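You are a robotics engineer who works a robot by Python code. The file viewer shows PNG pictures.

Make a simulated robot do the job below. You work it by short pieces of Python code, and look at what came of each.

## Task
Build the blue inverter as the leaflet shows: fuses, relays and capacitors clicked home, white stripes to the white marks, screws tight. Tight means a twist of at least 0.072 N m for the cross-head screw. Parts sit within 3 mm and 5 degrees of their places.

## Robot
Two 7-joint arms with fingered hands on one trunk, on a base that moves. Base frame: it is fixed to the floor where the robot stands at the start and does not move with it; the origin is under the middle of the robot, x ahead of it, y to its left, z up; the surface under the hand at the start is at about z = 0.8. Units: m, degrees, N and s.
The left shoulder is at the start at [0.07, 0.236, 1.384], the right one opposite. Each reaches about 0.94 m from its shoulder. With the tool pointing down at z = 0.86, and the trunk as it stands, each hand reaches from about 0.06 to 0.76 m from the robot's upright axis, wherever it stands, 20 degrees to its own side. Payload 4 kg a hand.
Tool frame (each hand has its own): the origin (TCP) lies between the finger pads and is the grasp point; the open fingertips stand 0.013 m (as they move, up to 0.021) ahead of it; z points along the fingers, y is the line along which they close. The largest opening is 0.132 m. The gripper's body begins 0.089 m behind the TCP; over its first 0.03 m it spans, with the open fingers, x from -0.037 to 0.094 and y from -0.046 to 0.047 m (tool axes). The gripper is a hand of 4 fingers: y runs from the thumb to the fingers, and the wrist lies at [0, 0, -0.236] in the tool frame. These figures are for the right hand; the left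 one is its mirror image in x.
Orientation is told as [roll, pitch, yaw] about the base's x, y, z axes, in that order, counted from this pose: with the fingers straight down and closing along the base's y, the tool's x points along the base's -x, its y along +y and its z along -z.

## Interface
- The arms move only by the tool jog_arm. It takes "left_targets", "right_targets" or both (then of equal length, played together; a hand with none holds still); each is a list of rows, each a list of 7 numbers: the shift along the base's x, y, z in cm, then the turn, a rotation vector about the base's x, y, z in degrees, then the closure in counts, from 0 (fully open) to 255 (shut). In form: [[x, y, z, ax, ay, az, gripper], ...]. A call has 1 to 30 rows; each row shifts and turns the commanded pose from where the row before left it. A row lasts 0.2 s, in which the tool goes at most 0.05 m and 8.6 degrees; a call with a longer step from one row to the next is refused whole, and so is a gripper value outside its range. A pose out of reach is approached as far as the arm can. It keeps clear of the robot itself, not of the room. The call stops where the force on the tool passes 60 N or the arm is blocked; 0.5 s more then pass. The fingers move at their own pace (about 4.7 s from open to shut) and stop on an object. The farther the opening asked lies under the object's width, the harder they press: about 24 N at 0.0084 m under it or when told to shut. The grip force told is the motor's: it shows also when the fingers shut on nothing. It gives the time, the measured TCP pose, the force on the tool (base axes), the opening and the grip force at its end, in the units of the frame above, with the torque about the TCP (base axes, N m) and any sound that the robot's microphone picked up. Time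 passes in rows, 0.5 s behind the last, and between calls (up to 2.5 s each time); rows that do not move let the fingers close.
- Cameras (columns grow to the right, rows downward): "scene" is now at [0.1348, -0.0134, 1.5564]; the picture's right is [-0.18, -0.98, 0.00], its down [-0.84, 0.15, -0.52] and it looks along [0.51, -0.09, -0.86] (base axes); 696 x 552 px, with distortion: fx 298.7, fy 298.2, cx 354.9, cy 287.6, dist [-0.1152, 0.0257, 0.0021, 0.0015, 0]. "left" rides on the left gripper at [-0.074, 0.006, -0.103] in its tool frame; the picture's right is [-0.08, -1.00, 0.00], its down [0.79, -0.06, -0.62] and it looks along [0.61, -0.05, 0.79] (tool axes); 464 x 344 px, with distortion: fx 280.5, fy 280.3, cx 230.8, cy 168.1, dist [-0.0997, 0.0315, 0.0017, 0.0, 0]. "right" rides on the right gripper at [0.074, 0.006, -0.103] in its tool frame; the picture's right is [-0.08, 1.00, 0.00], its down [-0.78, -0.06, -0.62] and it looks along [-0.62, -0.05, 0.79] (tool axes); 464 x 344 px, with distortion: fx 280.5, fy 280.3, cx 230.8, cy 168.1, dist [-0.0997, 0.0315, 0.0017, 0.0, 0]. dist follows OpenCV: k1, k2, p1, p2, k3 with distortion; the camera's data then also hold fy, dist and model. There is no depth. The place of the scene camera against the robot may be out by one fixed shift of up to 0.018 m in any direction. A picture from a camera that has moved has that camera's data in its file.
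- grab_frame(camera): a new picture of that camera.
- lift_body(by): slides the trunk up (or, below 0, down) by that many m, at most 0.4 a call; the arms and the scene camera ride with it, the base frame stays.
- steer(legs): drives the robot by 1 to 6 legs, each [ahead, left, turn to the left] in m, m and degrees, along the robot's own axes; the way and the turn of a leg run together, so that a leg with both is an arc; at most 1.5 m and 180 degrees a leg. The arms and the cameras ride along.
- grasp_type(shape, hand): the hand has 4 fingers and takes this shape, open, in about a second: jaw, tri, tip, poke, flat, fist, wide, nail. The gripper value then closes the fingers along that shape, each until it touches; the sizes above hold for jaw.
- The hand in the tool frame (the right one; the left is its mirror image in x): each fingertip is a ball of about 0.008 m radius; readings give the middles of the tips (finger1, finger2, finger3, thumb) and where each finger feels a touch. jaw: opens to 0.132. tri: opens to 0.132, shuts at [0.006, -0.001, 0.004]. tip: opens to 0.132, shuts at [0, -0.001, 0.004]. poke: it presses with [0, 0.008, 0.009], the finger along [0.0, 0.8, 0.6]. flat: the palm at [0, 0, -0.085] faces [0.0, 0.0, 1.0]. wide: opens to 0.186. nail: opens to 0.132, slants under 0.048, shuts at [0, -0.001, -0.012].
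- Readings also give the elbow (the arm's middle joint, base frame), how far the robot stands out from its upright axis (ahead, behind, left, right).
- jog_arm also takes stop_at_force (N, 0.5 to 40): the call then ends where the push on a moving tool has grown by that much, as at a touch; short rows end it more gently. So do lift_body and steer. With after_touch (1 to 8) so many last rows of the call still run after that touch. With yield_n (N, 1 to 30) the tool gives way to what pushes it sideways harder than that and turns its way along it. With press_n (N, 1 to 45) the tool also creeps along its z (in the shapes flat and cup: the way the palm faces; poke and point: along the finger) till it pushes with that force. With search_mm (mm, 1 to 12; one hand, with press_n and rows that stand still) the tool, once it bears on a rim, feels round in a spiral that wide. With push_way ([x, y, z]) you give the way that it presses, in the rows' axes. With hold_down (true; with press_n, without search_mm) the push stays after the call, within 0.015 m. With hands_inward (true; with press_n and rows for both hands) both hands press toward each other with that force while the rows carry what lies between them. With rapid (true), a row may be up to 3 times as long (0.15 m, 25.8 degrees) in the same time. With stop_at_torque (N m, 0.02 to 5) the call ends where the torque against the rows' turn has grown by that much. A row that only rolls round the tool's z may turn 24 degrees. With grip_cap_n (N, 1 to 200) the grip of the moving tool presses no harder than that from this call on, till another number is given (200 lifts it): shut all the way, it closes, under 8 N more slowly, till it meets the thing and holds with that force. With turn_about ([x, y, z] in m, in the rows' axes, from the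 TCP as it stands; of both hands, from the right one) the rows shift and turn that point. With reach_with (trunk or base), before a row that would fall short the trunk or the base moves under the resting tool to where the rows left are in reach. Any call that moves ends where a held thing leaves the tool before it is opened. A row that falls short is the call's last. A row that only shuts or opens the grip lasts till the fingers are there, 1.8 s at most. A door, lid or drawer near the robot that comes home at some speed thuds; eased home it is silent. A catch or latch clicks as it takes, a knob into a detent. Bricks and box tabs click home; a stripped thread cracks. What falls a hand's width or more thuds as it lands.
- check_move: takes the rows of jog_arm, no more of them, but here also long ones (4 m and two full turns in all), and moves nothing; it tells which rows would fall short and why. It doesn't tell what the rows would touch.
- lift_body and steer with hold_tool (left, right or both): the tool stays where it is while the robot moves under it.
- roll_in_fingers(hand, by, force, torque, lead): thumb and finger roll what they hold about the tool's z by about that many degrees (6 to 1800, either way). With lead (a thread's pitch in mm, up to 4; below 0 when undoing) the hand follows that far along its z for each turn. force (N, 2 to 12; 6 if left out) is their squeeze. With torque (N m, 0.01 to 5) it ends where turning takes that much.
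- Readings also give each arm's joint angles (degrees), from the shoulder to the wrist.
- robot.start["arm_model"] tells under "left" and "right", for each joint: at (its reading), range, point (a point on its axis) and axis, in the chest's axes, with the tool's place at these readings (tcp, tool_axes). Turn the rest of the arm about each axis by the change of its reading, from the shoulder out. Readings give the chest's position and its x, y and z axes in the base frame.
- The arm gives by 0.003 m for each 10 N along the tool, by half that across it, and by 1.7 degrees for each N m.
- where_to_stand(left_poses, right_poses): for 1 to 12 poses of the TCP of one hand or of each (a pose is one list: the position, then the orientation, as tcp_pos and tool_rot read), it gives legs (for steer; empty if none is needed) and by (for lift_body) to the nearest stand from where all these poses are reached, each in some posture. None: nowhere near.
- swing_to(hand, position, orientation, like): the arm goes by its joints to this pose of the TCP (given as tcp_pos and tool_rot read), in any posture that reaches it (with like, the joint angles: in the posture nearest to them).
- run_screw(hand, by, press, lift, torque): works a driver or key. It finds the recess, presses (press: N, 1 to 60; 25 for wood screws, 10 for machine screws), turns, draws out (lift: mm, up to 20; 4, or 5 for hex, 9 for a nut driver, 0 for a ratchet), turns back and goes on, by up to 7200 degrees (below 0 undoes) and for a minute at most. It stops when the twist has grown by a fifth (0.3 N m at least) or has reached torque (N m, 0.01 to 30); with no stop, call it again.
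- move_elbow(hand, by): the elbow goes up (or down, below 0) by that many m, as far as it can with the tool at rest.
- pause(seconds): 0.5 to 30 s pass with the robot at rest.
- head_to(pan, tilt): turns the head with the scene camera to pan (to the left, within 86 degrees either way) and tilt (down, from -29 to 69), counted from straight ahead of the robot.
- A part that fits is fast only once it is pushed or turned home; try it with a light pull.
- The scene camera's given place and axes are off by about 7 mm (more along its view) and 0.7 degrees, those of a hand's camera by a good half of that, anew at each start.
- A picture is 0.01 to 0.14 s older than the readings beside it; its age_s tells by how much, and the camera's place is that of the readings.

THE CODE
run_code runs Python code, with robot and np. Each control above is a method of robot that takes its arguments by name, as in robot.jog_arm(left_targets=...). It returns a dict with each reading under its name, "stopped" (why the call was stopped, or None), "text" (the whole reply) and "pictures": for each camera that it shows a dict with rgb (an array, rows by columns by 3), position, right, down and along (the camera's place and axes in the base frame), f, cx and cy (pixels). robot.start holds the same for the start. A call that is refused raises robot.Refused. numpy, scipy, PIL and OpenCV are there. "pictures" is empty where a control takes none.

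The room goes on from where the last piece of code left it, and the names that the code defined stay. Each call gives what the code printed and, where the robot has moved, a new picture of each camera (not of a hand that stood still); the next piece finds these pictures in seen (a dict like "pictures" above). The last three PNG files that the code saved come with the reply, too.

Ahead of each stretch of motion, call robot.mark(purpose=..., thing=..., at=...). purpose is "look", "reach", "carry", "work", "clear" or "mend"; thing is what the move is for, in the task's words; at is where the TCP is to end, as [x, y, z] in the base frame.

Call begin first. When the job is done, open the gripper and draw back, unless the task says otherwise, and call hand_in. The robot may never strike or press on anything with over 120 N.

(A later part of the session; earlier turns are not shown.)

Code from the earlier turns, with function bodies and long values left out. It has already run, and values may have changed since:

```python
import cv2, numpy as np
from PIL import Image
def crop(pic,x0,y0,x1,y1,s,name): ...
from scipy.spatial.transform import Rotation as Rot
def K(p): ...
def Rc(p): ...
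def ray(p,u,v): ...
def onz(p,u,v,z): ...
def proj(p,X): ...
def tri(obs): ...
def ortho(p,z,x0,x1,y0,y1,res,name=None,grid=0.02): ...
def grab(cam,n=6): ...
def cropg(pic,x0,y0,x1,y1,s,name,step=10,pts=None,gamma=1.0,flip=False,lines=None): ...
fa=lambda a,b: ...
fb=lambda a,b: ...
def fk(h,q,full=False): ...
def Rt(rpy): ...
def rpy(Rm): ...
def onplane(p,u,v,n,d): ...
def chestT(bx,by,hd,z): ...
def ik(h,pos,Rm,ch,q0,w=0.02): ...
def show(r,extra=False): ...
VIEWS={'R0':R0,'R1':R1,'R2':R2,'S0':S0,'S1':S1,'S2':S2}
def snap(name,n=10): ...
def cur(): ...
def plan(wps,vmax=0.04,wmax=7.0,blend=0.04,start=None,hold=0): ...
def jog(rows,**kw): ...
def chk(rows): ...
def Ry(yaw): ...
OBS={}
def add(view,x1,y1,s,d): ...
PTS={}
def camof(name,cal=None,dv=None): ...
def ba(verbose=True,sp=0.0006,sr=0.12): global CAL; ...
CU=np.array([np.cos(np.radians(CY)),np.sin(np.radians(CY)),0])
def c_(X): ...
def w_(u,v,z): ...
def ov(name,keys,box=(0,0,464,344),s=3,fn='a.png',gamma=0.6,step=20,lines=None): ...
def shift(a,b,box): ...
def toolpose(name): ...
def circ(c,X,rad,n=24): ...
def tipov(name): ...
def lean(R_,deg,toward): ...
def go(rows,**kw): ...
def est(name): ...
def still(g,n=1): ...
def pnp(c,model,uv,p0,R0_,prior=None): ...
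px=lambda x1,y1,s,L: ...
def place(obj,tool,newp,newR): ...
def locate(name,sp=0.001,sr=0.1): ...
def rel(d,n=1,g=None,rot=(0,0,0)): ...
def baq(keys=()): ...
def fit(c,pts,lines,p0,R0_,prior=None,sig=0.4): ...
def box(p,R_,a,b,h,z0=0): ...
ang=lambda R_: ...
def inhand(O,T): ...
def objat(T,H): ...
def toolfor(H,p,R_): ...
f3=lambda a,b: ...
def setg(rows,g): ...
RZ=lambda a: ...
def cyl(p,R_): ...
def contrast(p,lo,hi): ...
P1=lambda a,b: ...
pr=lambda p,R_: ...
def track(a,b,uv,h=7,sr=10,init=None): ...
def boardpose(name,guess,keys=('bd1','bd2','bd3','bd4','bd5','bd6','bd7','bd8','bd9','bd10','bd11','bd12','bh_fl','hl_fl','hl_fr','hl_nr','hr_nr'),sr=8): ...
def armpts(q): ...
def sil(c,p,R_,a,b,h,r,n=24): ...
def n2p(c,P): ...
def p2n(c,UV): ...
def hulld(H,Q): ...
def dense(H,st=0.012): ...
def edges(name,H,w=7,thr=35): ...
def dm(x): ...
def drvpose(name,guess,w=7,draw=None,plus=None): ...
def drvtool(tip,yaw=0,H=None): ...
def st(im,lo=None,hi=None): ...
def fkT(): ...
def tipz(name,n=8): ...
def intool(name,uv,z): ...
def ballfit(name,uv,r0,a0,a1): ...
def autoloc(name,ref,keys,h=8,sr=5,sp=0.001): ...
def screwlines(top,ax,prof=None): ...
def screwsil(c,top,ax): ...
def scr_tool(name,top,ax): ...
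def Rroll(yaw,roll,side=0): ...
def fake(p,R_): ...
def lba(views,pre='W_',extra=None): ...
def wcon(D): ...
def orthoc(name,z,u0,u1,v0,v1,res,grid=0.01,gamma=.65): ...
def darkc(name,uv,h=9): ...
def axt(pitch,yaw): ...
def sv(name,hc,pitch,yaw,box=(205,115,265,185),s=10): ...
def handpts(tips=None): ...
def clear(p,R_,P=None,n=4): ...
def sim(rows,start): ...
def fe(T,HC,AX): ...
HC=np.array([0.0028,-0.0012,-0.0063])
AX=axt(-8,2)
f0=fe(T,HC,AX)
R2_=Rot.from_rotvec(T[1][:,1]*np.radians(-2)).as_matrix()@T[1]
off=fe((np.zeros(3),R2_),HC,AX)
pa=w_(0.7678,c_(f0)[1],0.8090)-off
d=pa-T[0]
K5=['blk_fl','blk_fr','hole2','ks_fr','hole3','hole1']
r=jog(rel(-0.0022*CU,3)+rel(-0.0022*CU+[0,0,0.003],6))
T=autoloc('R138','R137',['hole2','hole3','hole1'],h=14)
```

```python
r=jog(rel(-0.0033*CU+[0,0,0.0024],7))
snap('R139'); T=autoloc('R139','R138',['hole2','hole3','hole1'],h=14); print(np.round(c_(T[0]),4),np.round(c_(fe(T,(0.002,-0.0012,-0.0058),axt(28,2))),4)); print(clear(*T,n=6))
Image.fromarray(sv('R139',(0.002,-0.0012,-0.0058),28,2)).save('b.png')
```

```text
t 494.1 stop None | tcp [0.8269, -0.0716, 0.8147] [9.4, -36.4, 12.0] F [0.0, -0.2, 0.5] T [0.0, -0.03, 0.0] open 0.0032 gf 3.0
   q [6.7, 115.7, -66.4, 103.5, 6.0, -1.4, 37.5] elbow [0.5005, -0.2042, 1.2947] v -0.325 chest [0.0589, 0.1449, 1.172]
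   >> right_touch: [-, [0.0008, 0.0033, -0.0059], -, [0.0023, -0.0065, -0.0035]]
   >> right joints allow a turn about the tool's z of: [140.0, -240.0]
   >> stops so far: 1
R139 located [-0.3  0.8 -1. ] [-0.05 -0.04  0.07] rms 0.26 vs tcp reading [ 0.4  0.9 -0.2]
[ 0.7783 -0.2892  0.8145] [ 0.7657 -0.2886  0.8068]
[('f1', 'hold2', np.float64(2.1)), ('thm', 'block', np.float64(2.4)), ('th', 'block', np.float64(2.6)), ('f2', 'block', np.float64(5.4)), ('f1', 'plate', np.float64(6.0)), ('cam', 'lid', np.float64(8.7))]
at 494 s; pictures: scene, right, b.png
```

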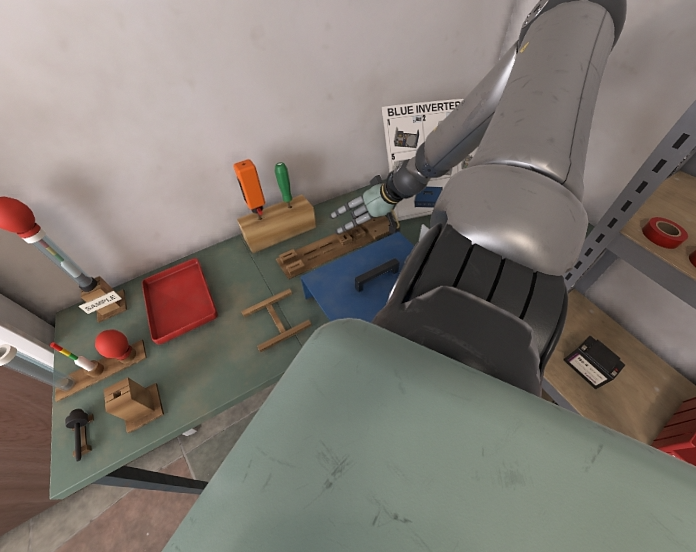

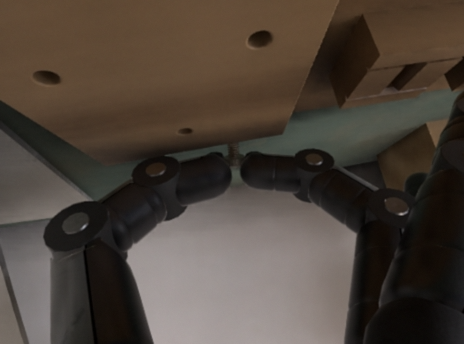

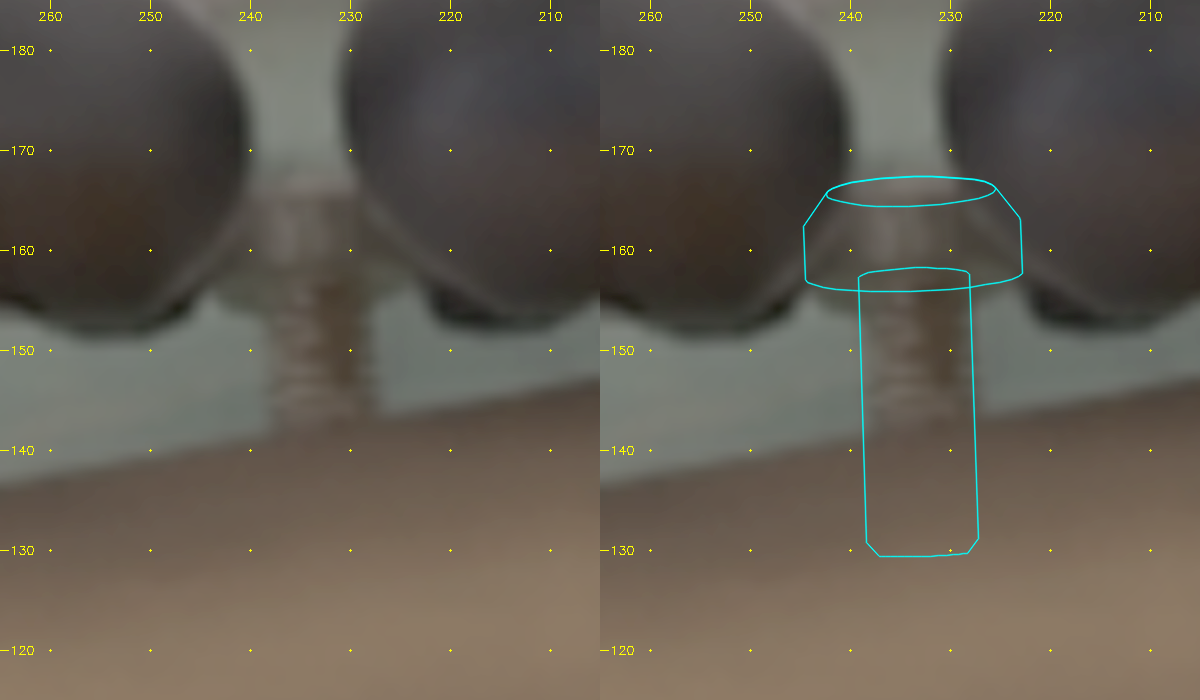

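```python
def pivrows(T,d,deg,n,HC=np.array([0.002,-0.0012,-0.0055])):
    R2_=Rot.from_rotvec(T[1][:,1]*np.radians(deg)).as_matrix()@T[1]; dd=np.array(d)+T[1]@HC-R2_@HC
    print('end',clear(T[0]+dd,R2_,n=4)); return rel(dd,n,rot=T[1][:,1]*deg)
r=jog(pivrows(T,-0.0025*CU+[0,0,0.0025],12,10))
snap('R140'); c=camof('R140')
for k in ['hole1','hole2','hole3']: print(k,proj(c,PTS[k]))
ov('R140',K5,(0,0,380,200),4,fn='a.png')
Image.fromarray(sv('R140',(0.002,-0.0012,-0.005),50,2)).save('b.png')
```

```text
end [('f1', 'hold2', np.float64(2.6)), ('th', 'block', np.float64(4.7)), ('thm', 'block', np.float64(6.0)), ('f2', 'block', np.float64(7.4))]
t 496.5 stop None | tcp [0.8236, -0.0728, 0.8166] [8.2, -24.9, 14.0] F [-0.2, 0.2, 0.3] T [0.01, 0.01, 0.0] open 0.0024 gf 2.9
   q [2.5, 116.3, -55.8, 98.7, -9.2, 10.3, 39.9] elbow [0.5106, -0.1925, 1.2995] v -0.316 chest [0.0589, 0.145, 1.172]
   >> right_touch: [-, [0.001, 0.0029, -0.0048], -, [0.0001, -0.0058, -0.0045]]
   >> right joints allow a turn about the tool's z of: [140.0, -250.0]
   >> stops so far: 1
hole1 [[249.7853   4.2449]]
hole2 [[184.193  115.1247]]
hole3 [[66.409  32.3212]]
at 496 s; pictures: scene, right, a.png, b.png
```

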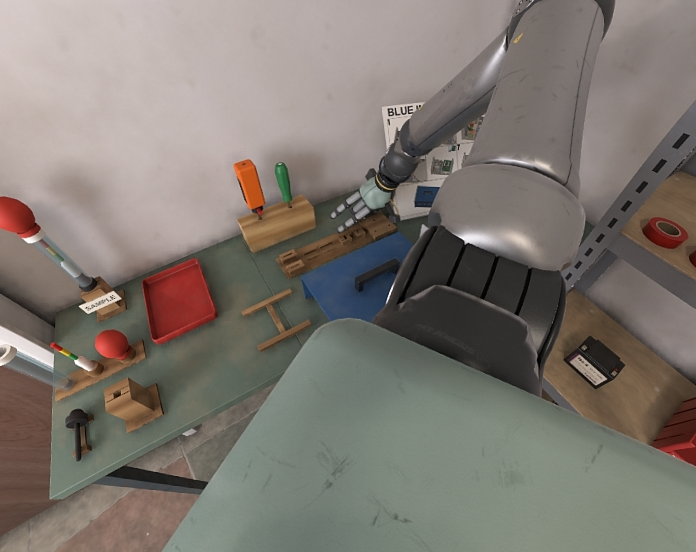

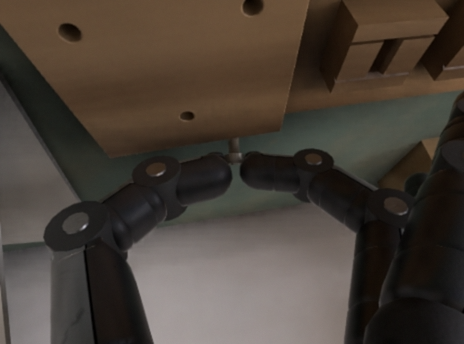

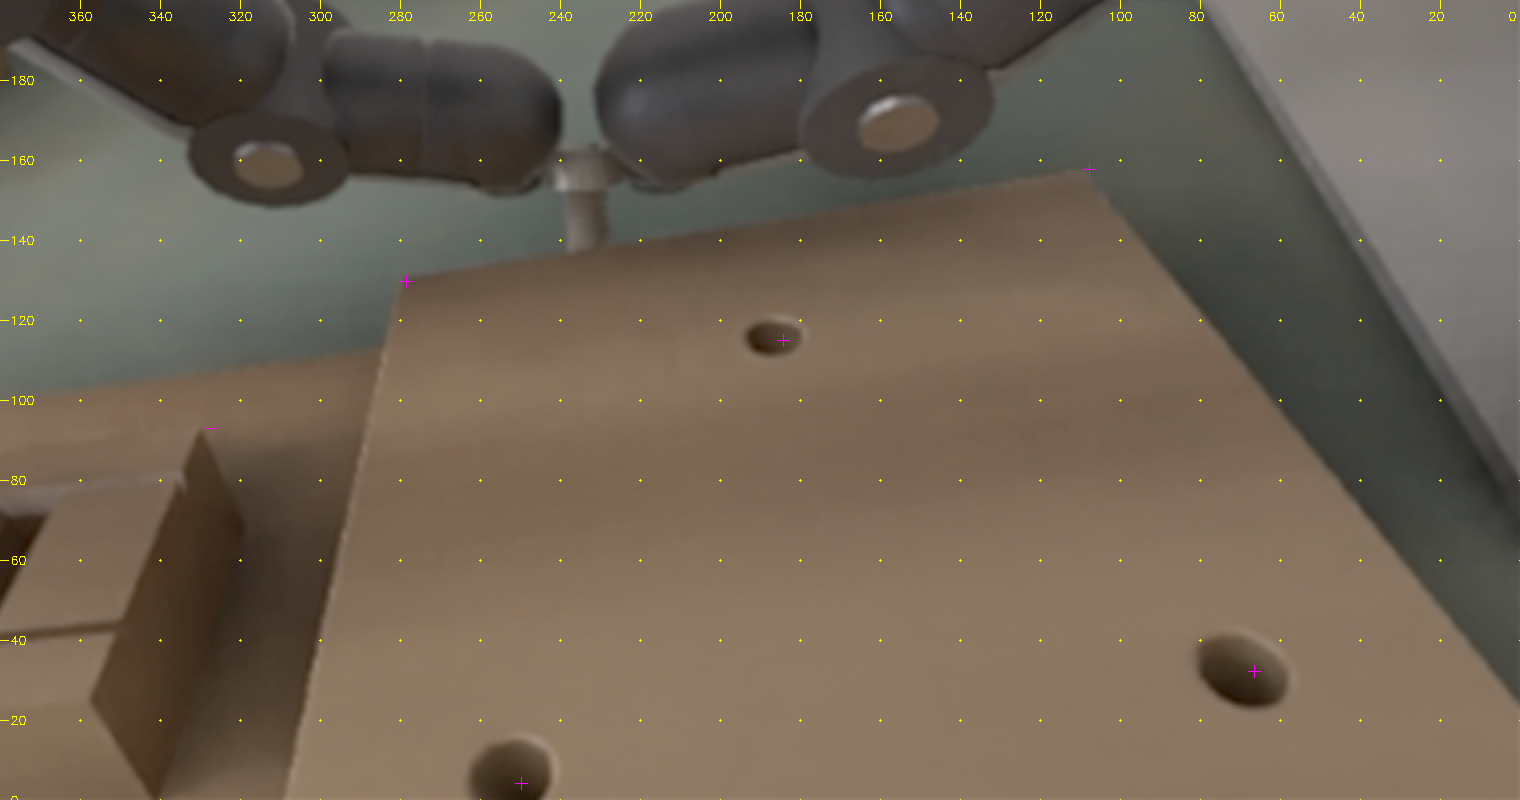

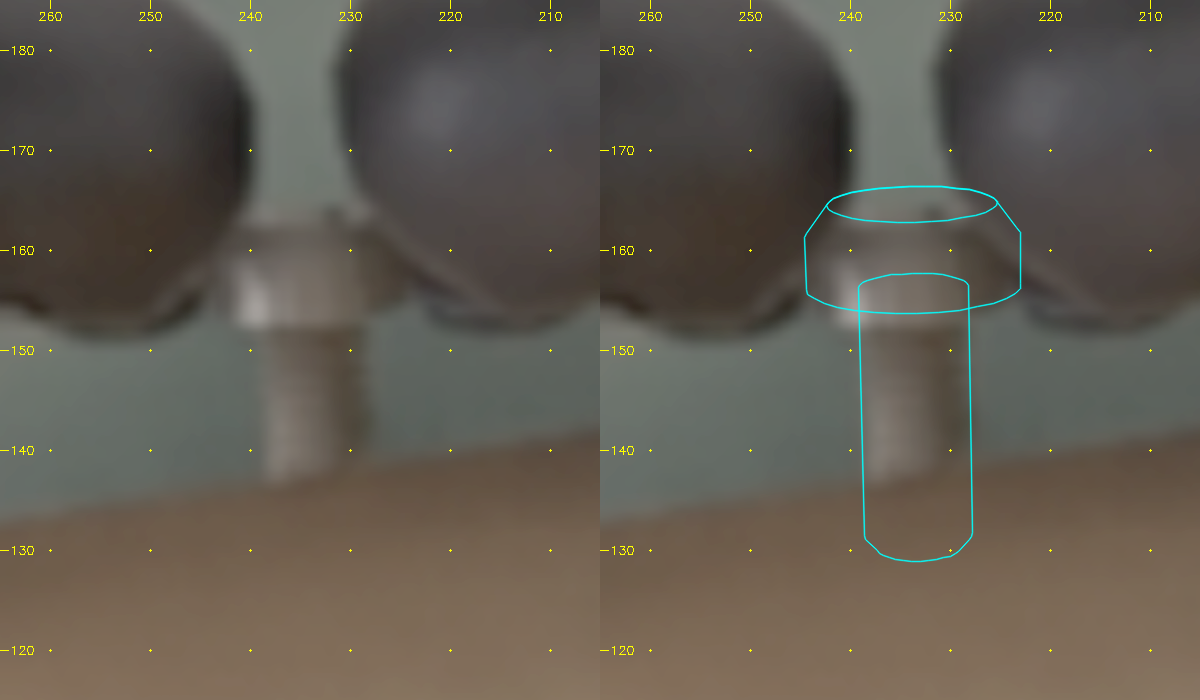

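```python
add('R140',380,200,4,{'blk_fl':(400,279),'blk_fr':(1082,167),'hole2':(775,336),'ks_fr':(201,426),'hole3':(1243,669),'hole1':(513,775)})
T=locate('R140'); print(np.round(c_(T[0]),4),np.round(c_(fe(T,(0.002,-0.0012,-0.004),axt(50,2))),4))
r=jog(rel(0.0015*CU+[0,0,0.001],2)+rel([0,0,0.010],6))
snap('R141'); Image.fromarray(sv('R141',(0.002,-0.0012,-0.004),50,2)).save('b.png')
def Rins(yaw,roll,ln):
    R_=Rroll(yaw,roll); return Rot.from_rotvec(R_[:,1]*np.radians(-ln)).as_matrix()@R_
FT=np.array((0.002,-0.0012,-0.004))+axt(50,2)*0.0135
for yaw in [0,-15,-25,-35,-45]:
    R_=Rins(yaw,3,33); p=PTS['hole2']-R_@FT-[0,0,0.005]; print(yaw,clear(p,R_,n=5))
```

```text
R140 located [-0.1 -0.6 -0.2] [-0.06  0.   -0.04] rms 0.42 vs tcp reading [0.1 0.8 0.2]
[ 0.7745 -0.2895  0.8168] [ 0.7658 -0.2881  0.8073]
t 498.3 stop None | tcp [0.8242, -0.0726, 0.8296] [8.3, -25.0, 14.0] F [0.5, -0.2, -0.1] T [-0.01, 0.0, -0.02] open 0.0024 gf 2.2
   q [3.2, 117.7, -55.8, 99.1, -9.6, 11.3, 40.4] elbow [0.5075, -0.1923, 1.311] v -0.315 chest [0.0588, 0.145, 1.172]
   >> right_touch: [-, [-0.0001, 0.0032, -0.004], -, [0.0004, -0.0058, -0.0046]]
   >> right joints allow a turn about the tool's z of: [140.0, -250.0]
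   >> stops so far: 1
0 [('cam', 'lid', np.float64(-2.3)), ('f1', 'hold2', np.float64(2.3)), ('f1', 'plate', np.float64(3.9)), ('f2', 'block', np.float64(7.6)), ('th', 'block', np.float64(7.7))]
-15 [('cam', 'lid', np.float64(-3.9)), ('f2', 'block', np.float64(7.6)), ('th', 'block', np.float64(7.7)), ('f1', 'table', np.float64(7.9)), ('thm', 'block', np.float64(9.5))]
-25 [('cam', 'lid', np.float64(3.1)), ('f2', 'block', np.float64(7.6)), ('th', 'block', np.float64(7.7)), ('f1', 'table', np.float64(7.9)), ('thm', 'block', np.float64(9.5))]
-35 [('f2', 'block', np.float64(7.6)), ('th', 'block', np.float64(7.7)), ('f1', 'table', np.float64(7.9)), ('thm', 'block', np.float64(9.5)), ('f2m', 'block', np.float64(11.9))]
-45 [('f2', 'block', np.float64(7.6)), ('th', 'block', np.float64(7.7)), ('f1', 'table', np.float64(7.9)), ('thm', 'block', np.float64(9.5)), ('f2m', 'block', np.float64(12.1))]
at 498 s; pictures: scene, right, b.png
```

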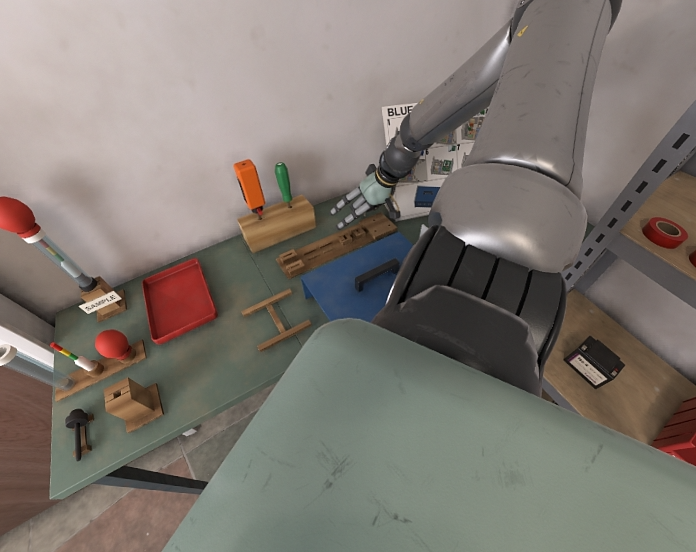

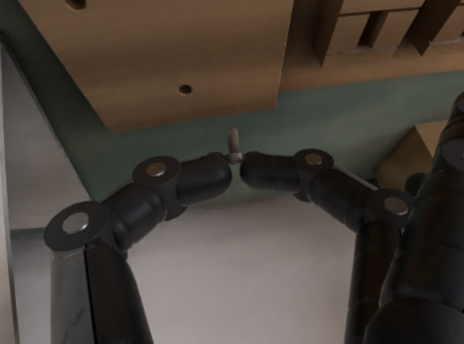

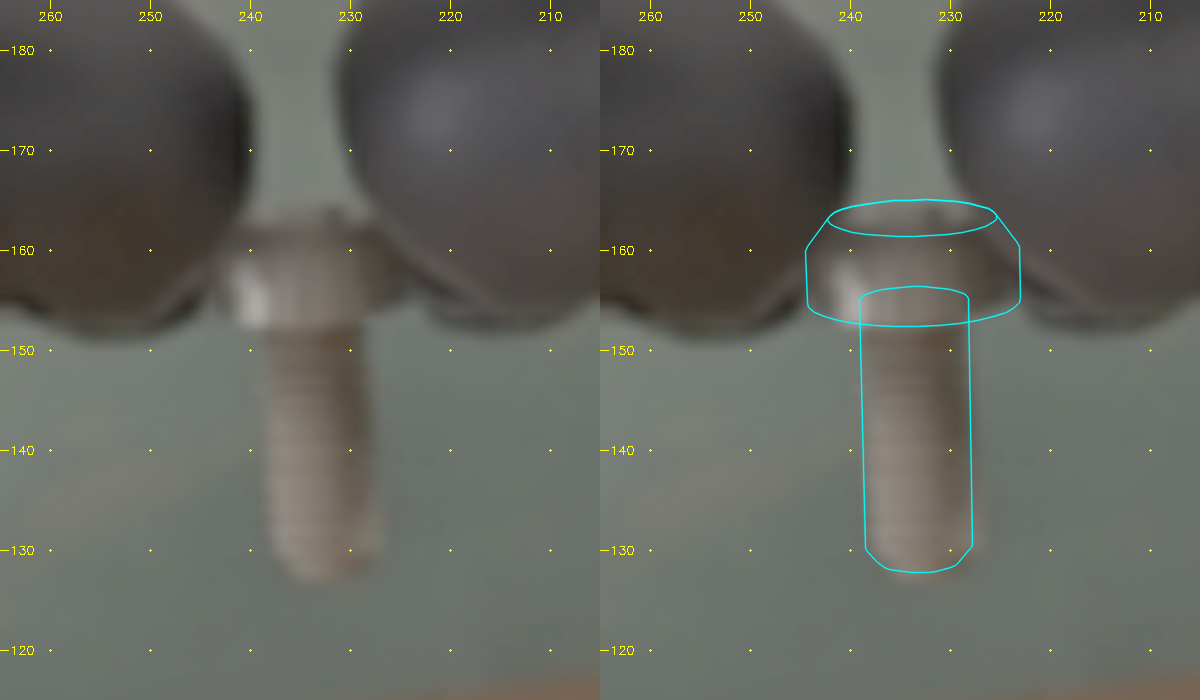

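```python
HC=np.array((0.0022,-0.0012,-0.0041)); AX=axt(49.5,0.5); FT=HC+AX*0.01355
Ri=Rins(-33,2,35); pi_=PTS['hole2']-Ri@FT
T=est('R141')
rows=plan([(pi_+[0,0,0.005],Ri,None)],vmax=0.005,wmax=3.5,start=T)
print(len(rows),min(clear(p,R_,n=1)[0][2] for p,R_ in sim(rows,T)),min((p+R_@FT)[2] for p,R_ in sim(rows,T)))
r=go(rows,stop_at_force=3)
snap('R142'); ov('R142',K5+['blk_nl','blk_nr','ks_nr'],(0,0,464,230),3,fn='a.png'); Image.fromarray(sv('R142',HC,49.5,0.5,box=(205,100,265,170))).save('b.png')
```

```text
17 7.0 0.8173
t 502.2 stop None | tcp [0.8075, -0.0991, 0.8288] [2.2, -34.9, -34.2] F [0.2, 0.8, 0.8] T [0.02, 0.02, -0.05] open 0.0024 gf 3.0
   q [-2.5, 110.8, -33.9, 109.9, -50.9, -26.7, 95.8] elbow [0.5268, -0.186, 1.2752] v -0.314 chest [0.0596, 0.1452, 1.17]
   >> right_touch: [-, [0.0003, 0.0041, -0.0043], -, [0.0003, -0.0065, -0.0042]]
   >> right joints allow a turn about the tool's z of: [80.0, -290.0]
   >> stops so far: 1
at 502 s; pictures: scene, right, a.png, b.png
```

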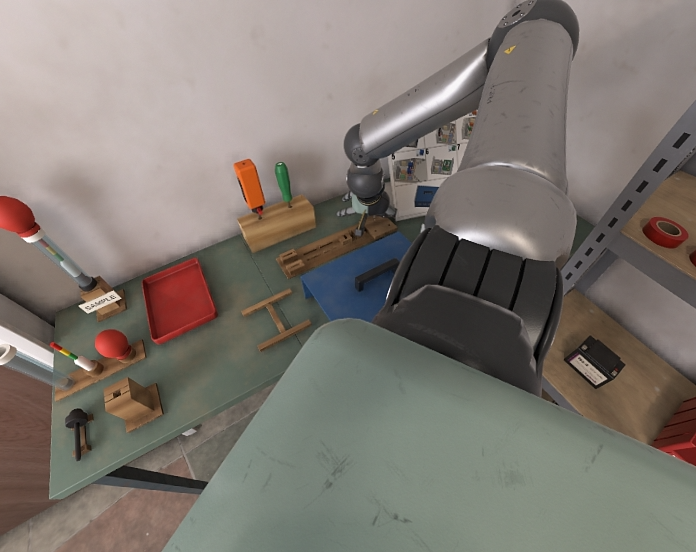

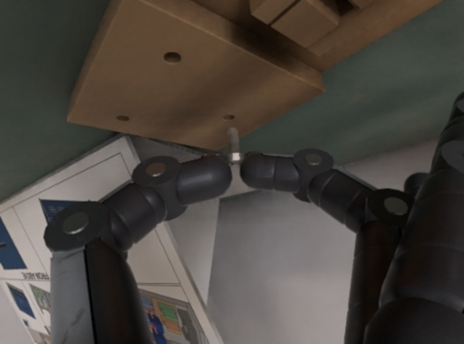

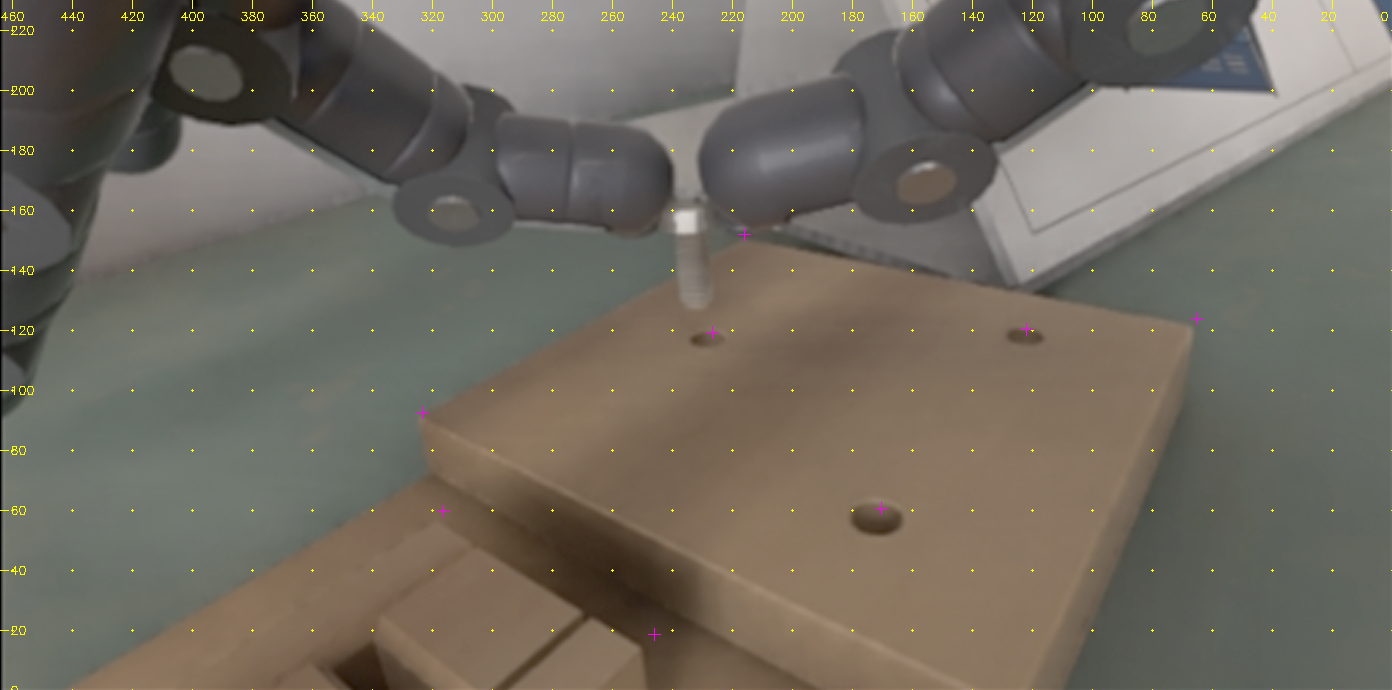

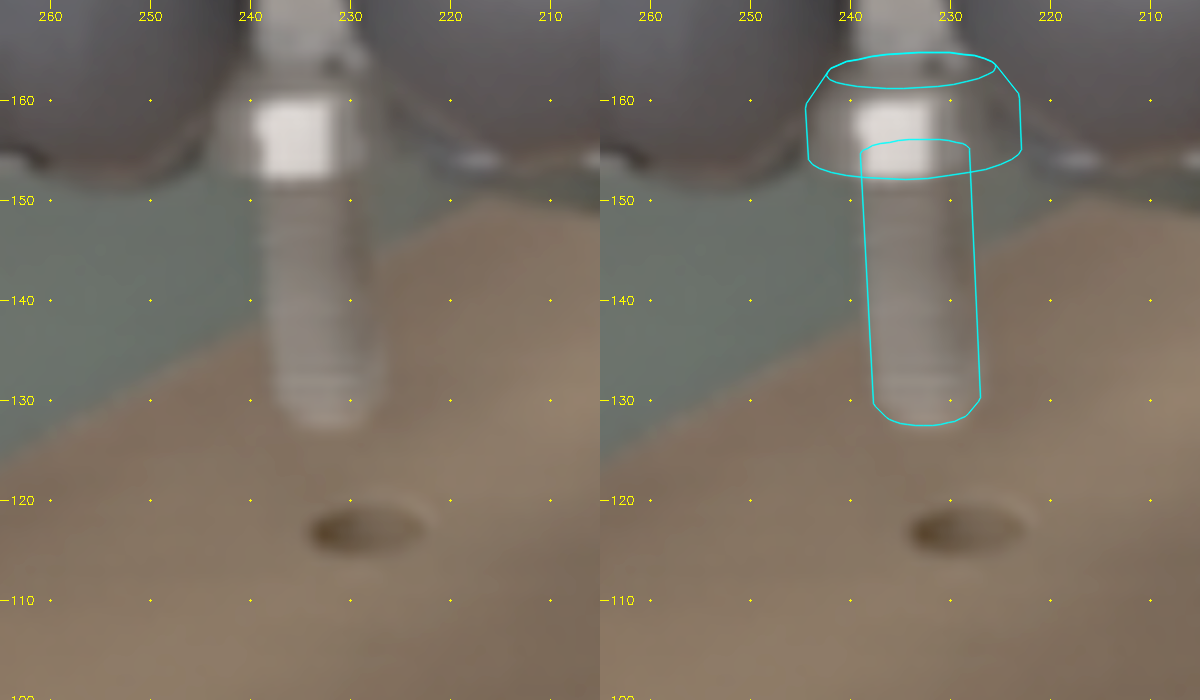

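```python
add('R142',464,230,3,{'blk_fl':(420,419),'blk_fr':(743,239),'blk_nr':(1193,327),'hole3':(1025,336),'hole1':(876,517)}); OBS[('R142','hole2')]=(228.2,117.0)
T=locate('R142'); print([(k,np.round(proj(camof('R142'),PTS[k])[0]-OBS[(v,k)],1)) for v,k in OBS if v=='R142'])
FT=FT+[0,-0.0001,0]
d=PTS['hole2']-(T[0]+T[1]@FT); print(d)
d[2]+=0.0013
r=jog(rel(d*[1,1,.5],3)+rel(d*[0,0,.5],3),stop_at_force=2)
K6=['blk_fl','blk_nr','hole3','hole1']
snap('R143'); T=autoloc('R143','R142',K6,h=10); print(PTS['hole2']-(T[0]+T[1]@FT)); Image.fromarray(sv('R143',HC,49.5,0.5,box=(205,110,265,170))).save('b.png')
```

```text
R142 located [-0.3 -0.4  1. ] [-0.05 -0.    0.05] rms 0.36 vs tcp reading [-0.9  1.2  0.9]
[('blk_fl', array([0.1, 0.1])), ('blk_fr', array([ 0.2, -0.1])), ('blk_nr', array([-0.2,  0.5])), ('hole3', array([ 0.9, -0.1])), ('hole1', array([-0.2, -0.2])), ('hole2', array([-0.5,  0. ]))]
[-0.0011 -0.0011 -0.0059]
t 503.9 stop None | tcp [0.8057, -0.1005, 0.824] [2.0, -34.9, -34.2] F [0.9, 0.0, 1.9] T [0.01, 0.05, -0.01] open 0.003 gf 2.6
   q [-2.6, 110.4, -34.5, 109.9, -50.2, -27.2, 95.5] elbow [0.5297, -0.1874, 1.2767] v -0.316 chest [0.0594, 0.1452, 1.17]
   >> right_touch: [-, [-0.0005, 0.0036, -0.0048], -, [-0.0003, -0.0063, -0.004]]
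   >> right joints allow a turn about the tool's z of: [80.0, -290.0]
   >> stops so far: 1
skip blk_fl 0.8
R143 located [-0.9 -0.6  0.1] [-0.04  0.01  0.03] rms 0.47 vs tcp reading [-0.7  1.2  1.1]
[ 0.0006  0.0003 -0.0013]
at 504 s; pictures: scene, right, b.png
```

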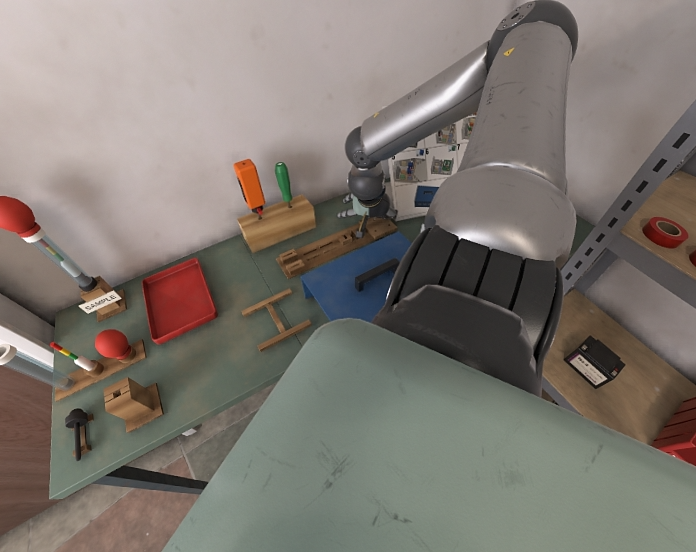

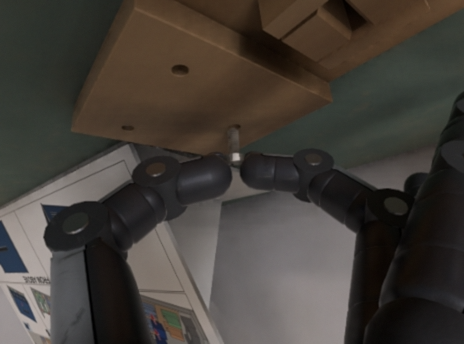

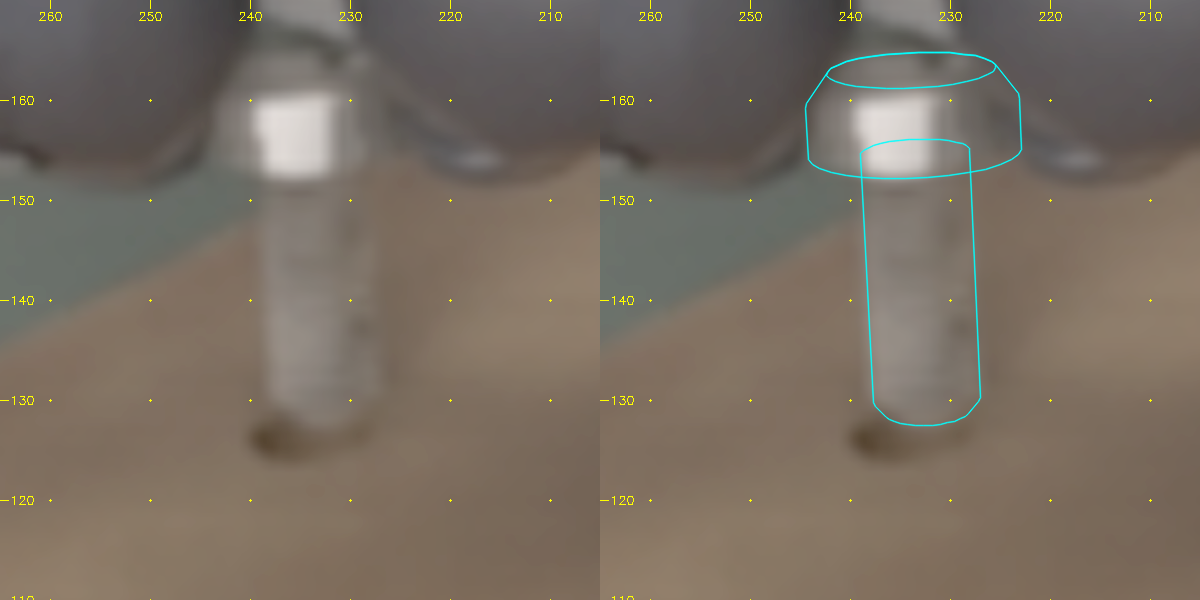

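```python
r=jog(rel([0.0007,0.0004,-0.0003],2)+rel([0,0,-0.003],5),stop_at_force=2)
snap('R144'); T=autoloc('R144','R143',K6[1:],h=10); print(PTS['hole2']-(T[0]+T[1]@FT)); Image.fromarray(sv('R144',HC,49.5,0.5,box=(205,110,265,170))).save('b.png')
```

```text
t 505.8 stop None | tcp [0.8071, -0.0995, 0.8203] [2.2, -34.9, -34.1] F [0.5, -0.3, 0.1] T [0.02, -0.03, -0.02] open 0.0031 gf 2.8
   q [-2.9, 109.8, -34.1, 109.5, -50.3, -27.5, 95.3] elbow [0.5313, -0.1876, 1.2695] v -0.316 chest [0.0597, 0.1451, 1.17]
   >> right_touch: [-, [-0.0011, 0.0029, -0.0038], -, [-0.0009, -0.006, -0.0041]]
   >> right joints allow a turn about the tool's z of: [80.0, -290.0]
   >> stops so far: 1
R144 located [-0.7 -0.2  0.8] [-0.07  0.01  0.06] rms 0.76 vs tcp reading [-1.5  0.9  1.4]
[-0.0001 -0.0004  0.002 ]
at 506 s; pictures: scene, right, b.png
```

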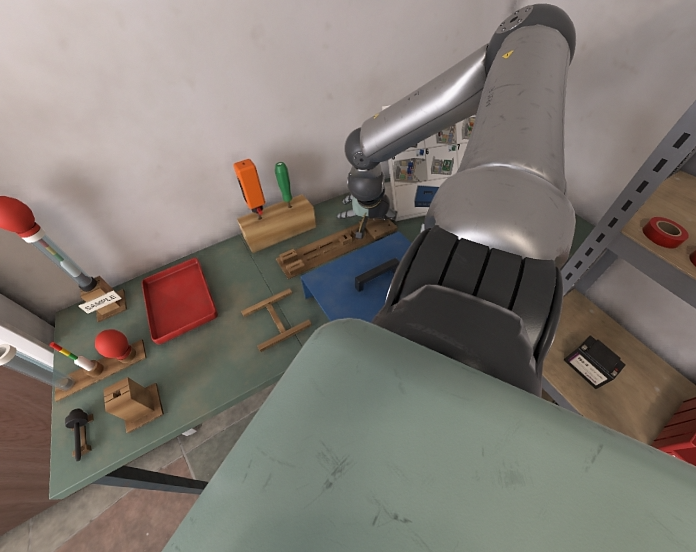

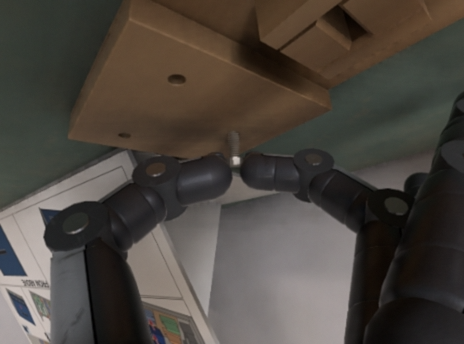

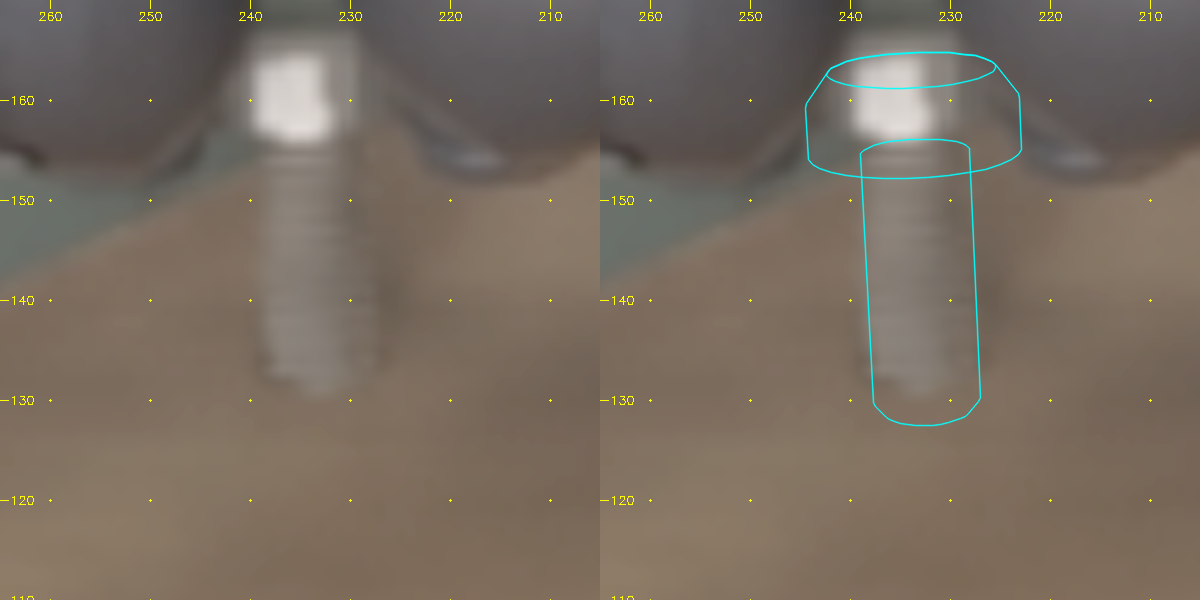

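```python
ov('R144',[],(60,60,340,165),6,fn='a.png',gamma=.5)
def enh(name,box,s,lines=None):
    im=VIEWS[name]['rgb'].astype(float); sub=im[box[1]:box[3],box[0]:box[2]]; lo,hi=np.percentile(sub,1),np.percentile(sub,97)
    return cropg(np.clip((im-lo)/(hi-lo)*235,0,255).astype(np.uint8),*box,s,None,10,flip=True,lines=lines)
snap('R144b',30); VIEWS['R144']['rgb']=VIEWS['R144b']['rgb']
def ring(P,r): t=np.linspace(0,2*np.pi,33); return P+r*np.c_[np.cos(t),np.sin(t),0*t]
a=axt(39,1); h=np.array([0.0003,-0.0012,-0.0046])
bx=(215,120,252,172)
Image.fromarray(np.hstack([enh('R144',bx,16),enh('R144',bx,16,lines=scr_tool('R144',h-a*0.00215,a)+[proj(camof('R144'),ring(PTS['hole2'],0.00265))])])).save('b.png')
```

```text
at 506 s; pictures: a.png, b.png
```

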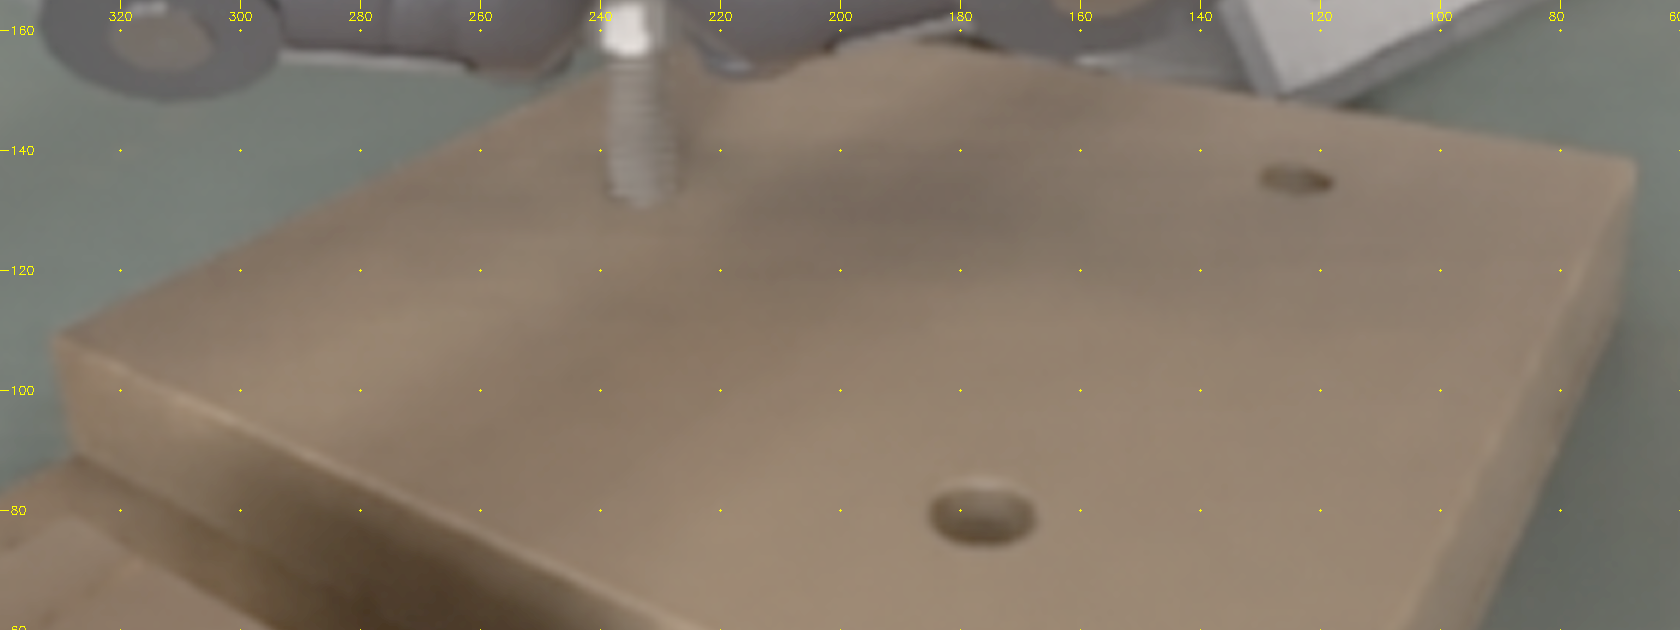

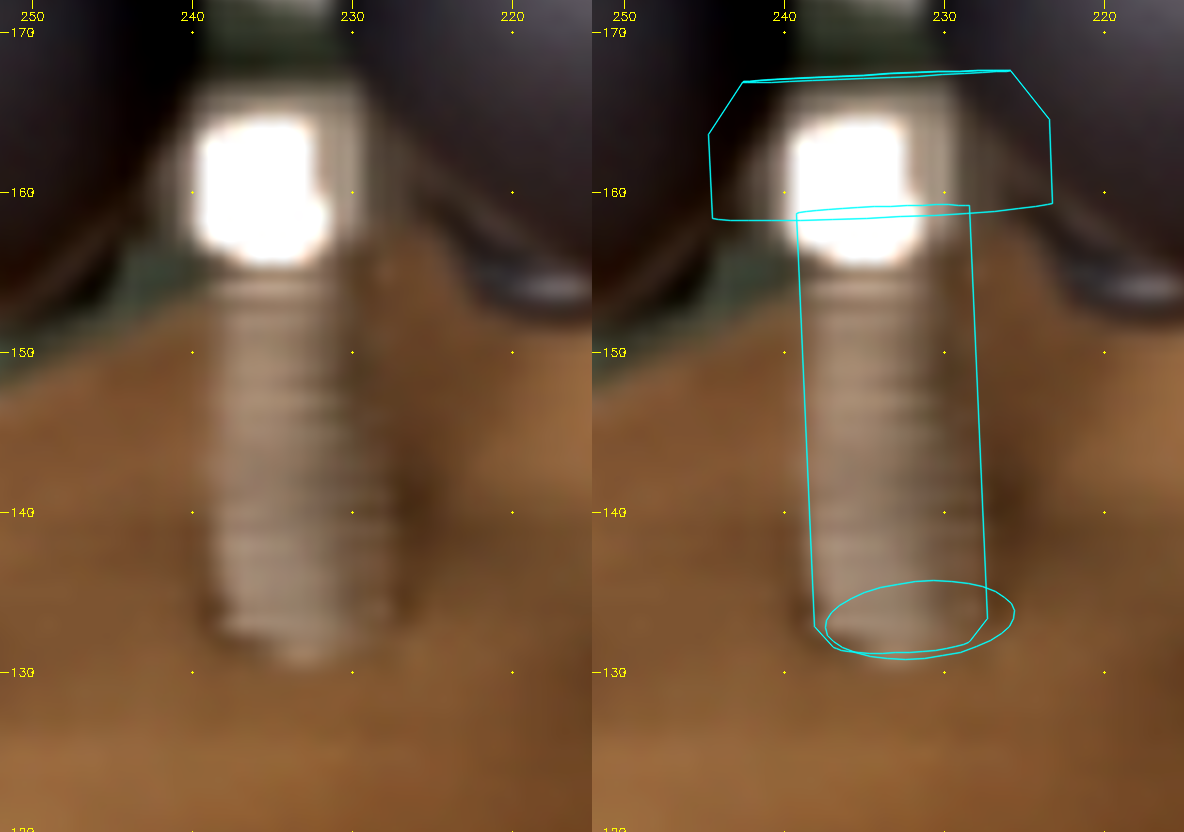

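```python
add('R144',340,165,6,{'blk_fl':(50,337),'blk_nr':(1637,160),'hole3':(1296,180),'hole1':(982,513)})
OBS[('R143','hole2')]=(233.8,126.4)
for n in ['R142','R143','R144']:
    T=locate(n); print('  ',[(k,np.round(proj(camof(n),PTS[k])[0]-OBS[(v,k)],1).tolist()) for v,k in OBS if v==n]); print('  hole in tool',np.round(T[1].T@(PTS['hole2']-T[0]),4),'FT',np.round(FT,4),proj(camof(n),PTS['hole2']))
bx=(215,108,252,175)
Image.fromarray(np.vstack([np.hstack([enh(n,bx,11) for n in ['R142','R143','R144']]),np.hstack([enh(n,bx,11,lines=[proj(camof(n),ring(PTS['hole2'],0.00265))]) for n in ['R142','R143','R144']])])).save('b.png')
```

```text
R142 located [-0.3 -0.4  1. ] [-0.05 -0.    0.05] rms 0.36 vs tcp reading [-0.9  1.2  0.9]
   [('blk_fl', [0.1, 0.1]), ('blk_fr', [0.2, -0.1]), ('blk_nr', [-0.2, 0.5]), ('hole3', [0.9, -0.1]), ('hole1', [-0.2, -0.2]), ('hole2', [-0.5, 0.0])]
  hole in tool [ 0.0147 -0.0029  0.0108] FT [ 0.011  -0.0012  0.0062] [[227.6636 117.0346]]
R143 located [-0.7 -0.8 -0.1] [-0.05  0.01  0.  ] rms 0.44 vs tcp reading [-0.6  0.9  0.9]
   [('blk_nr', [-0.3, 0.4]), ('hole3', [1.1, -0.1]), ('hole1', [-0.1, -0.2]), ('hole2', [-0.3, 0.0])]
  hole in tool [ 0.0117 -0.0005  0.0072] FT [ 0.011  -0.0012  0.0062] [[233.5065 126.4223]]
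R144 located [-0.3 -0.6  0.3] [-0.11  0.04  0.03] rms 0.48 vs tcp reading [-1.1  0.4  0.9]
   [('blk_nr', [-0.4, 0.4]), ('hole3', [1.2, 0.1]), ('hole1', [-0.1, -0.1]), ('blk_fl', [-0.2, -0.2])]
  hole in tool [ 0.0099 -0.0013  0.0039] FT [ 0.011  -0.0012  0.0062] [[232.0188 133.6443]]
at 506 s; pictures: b.png
```

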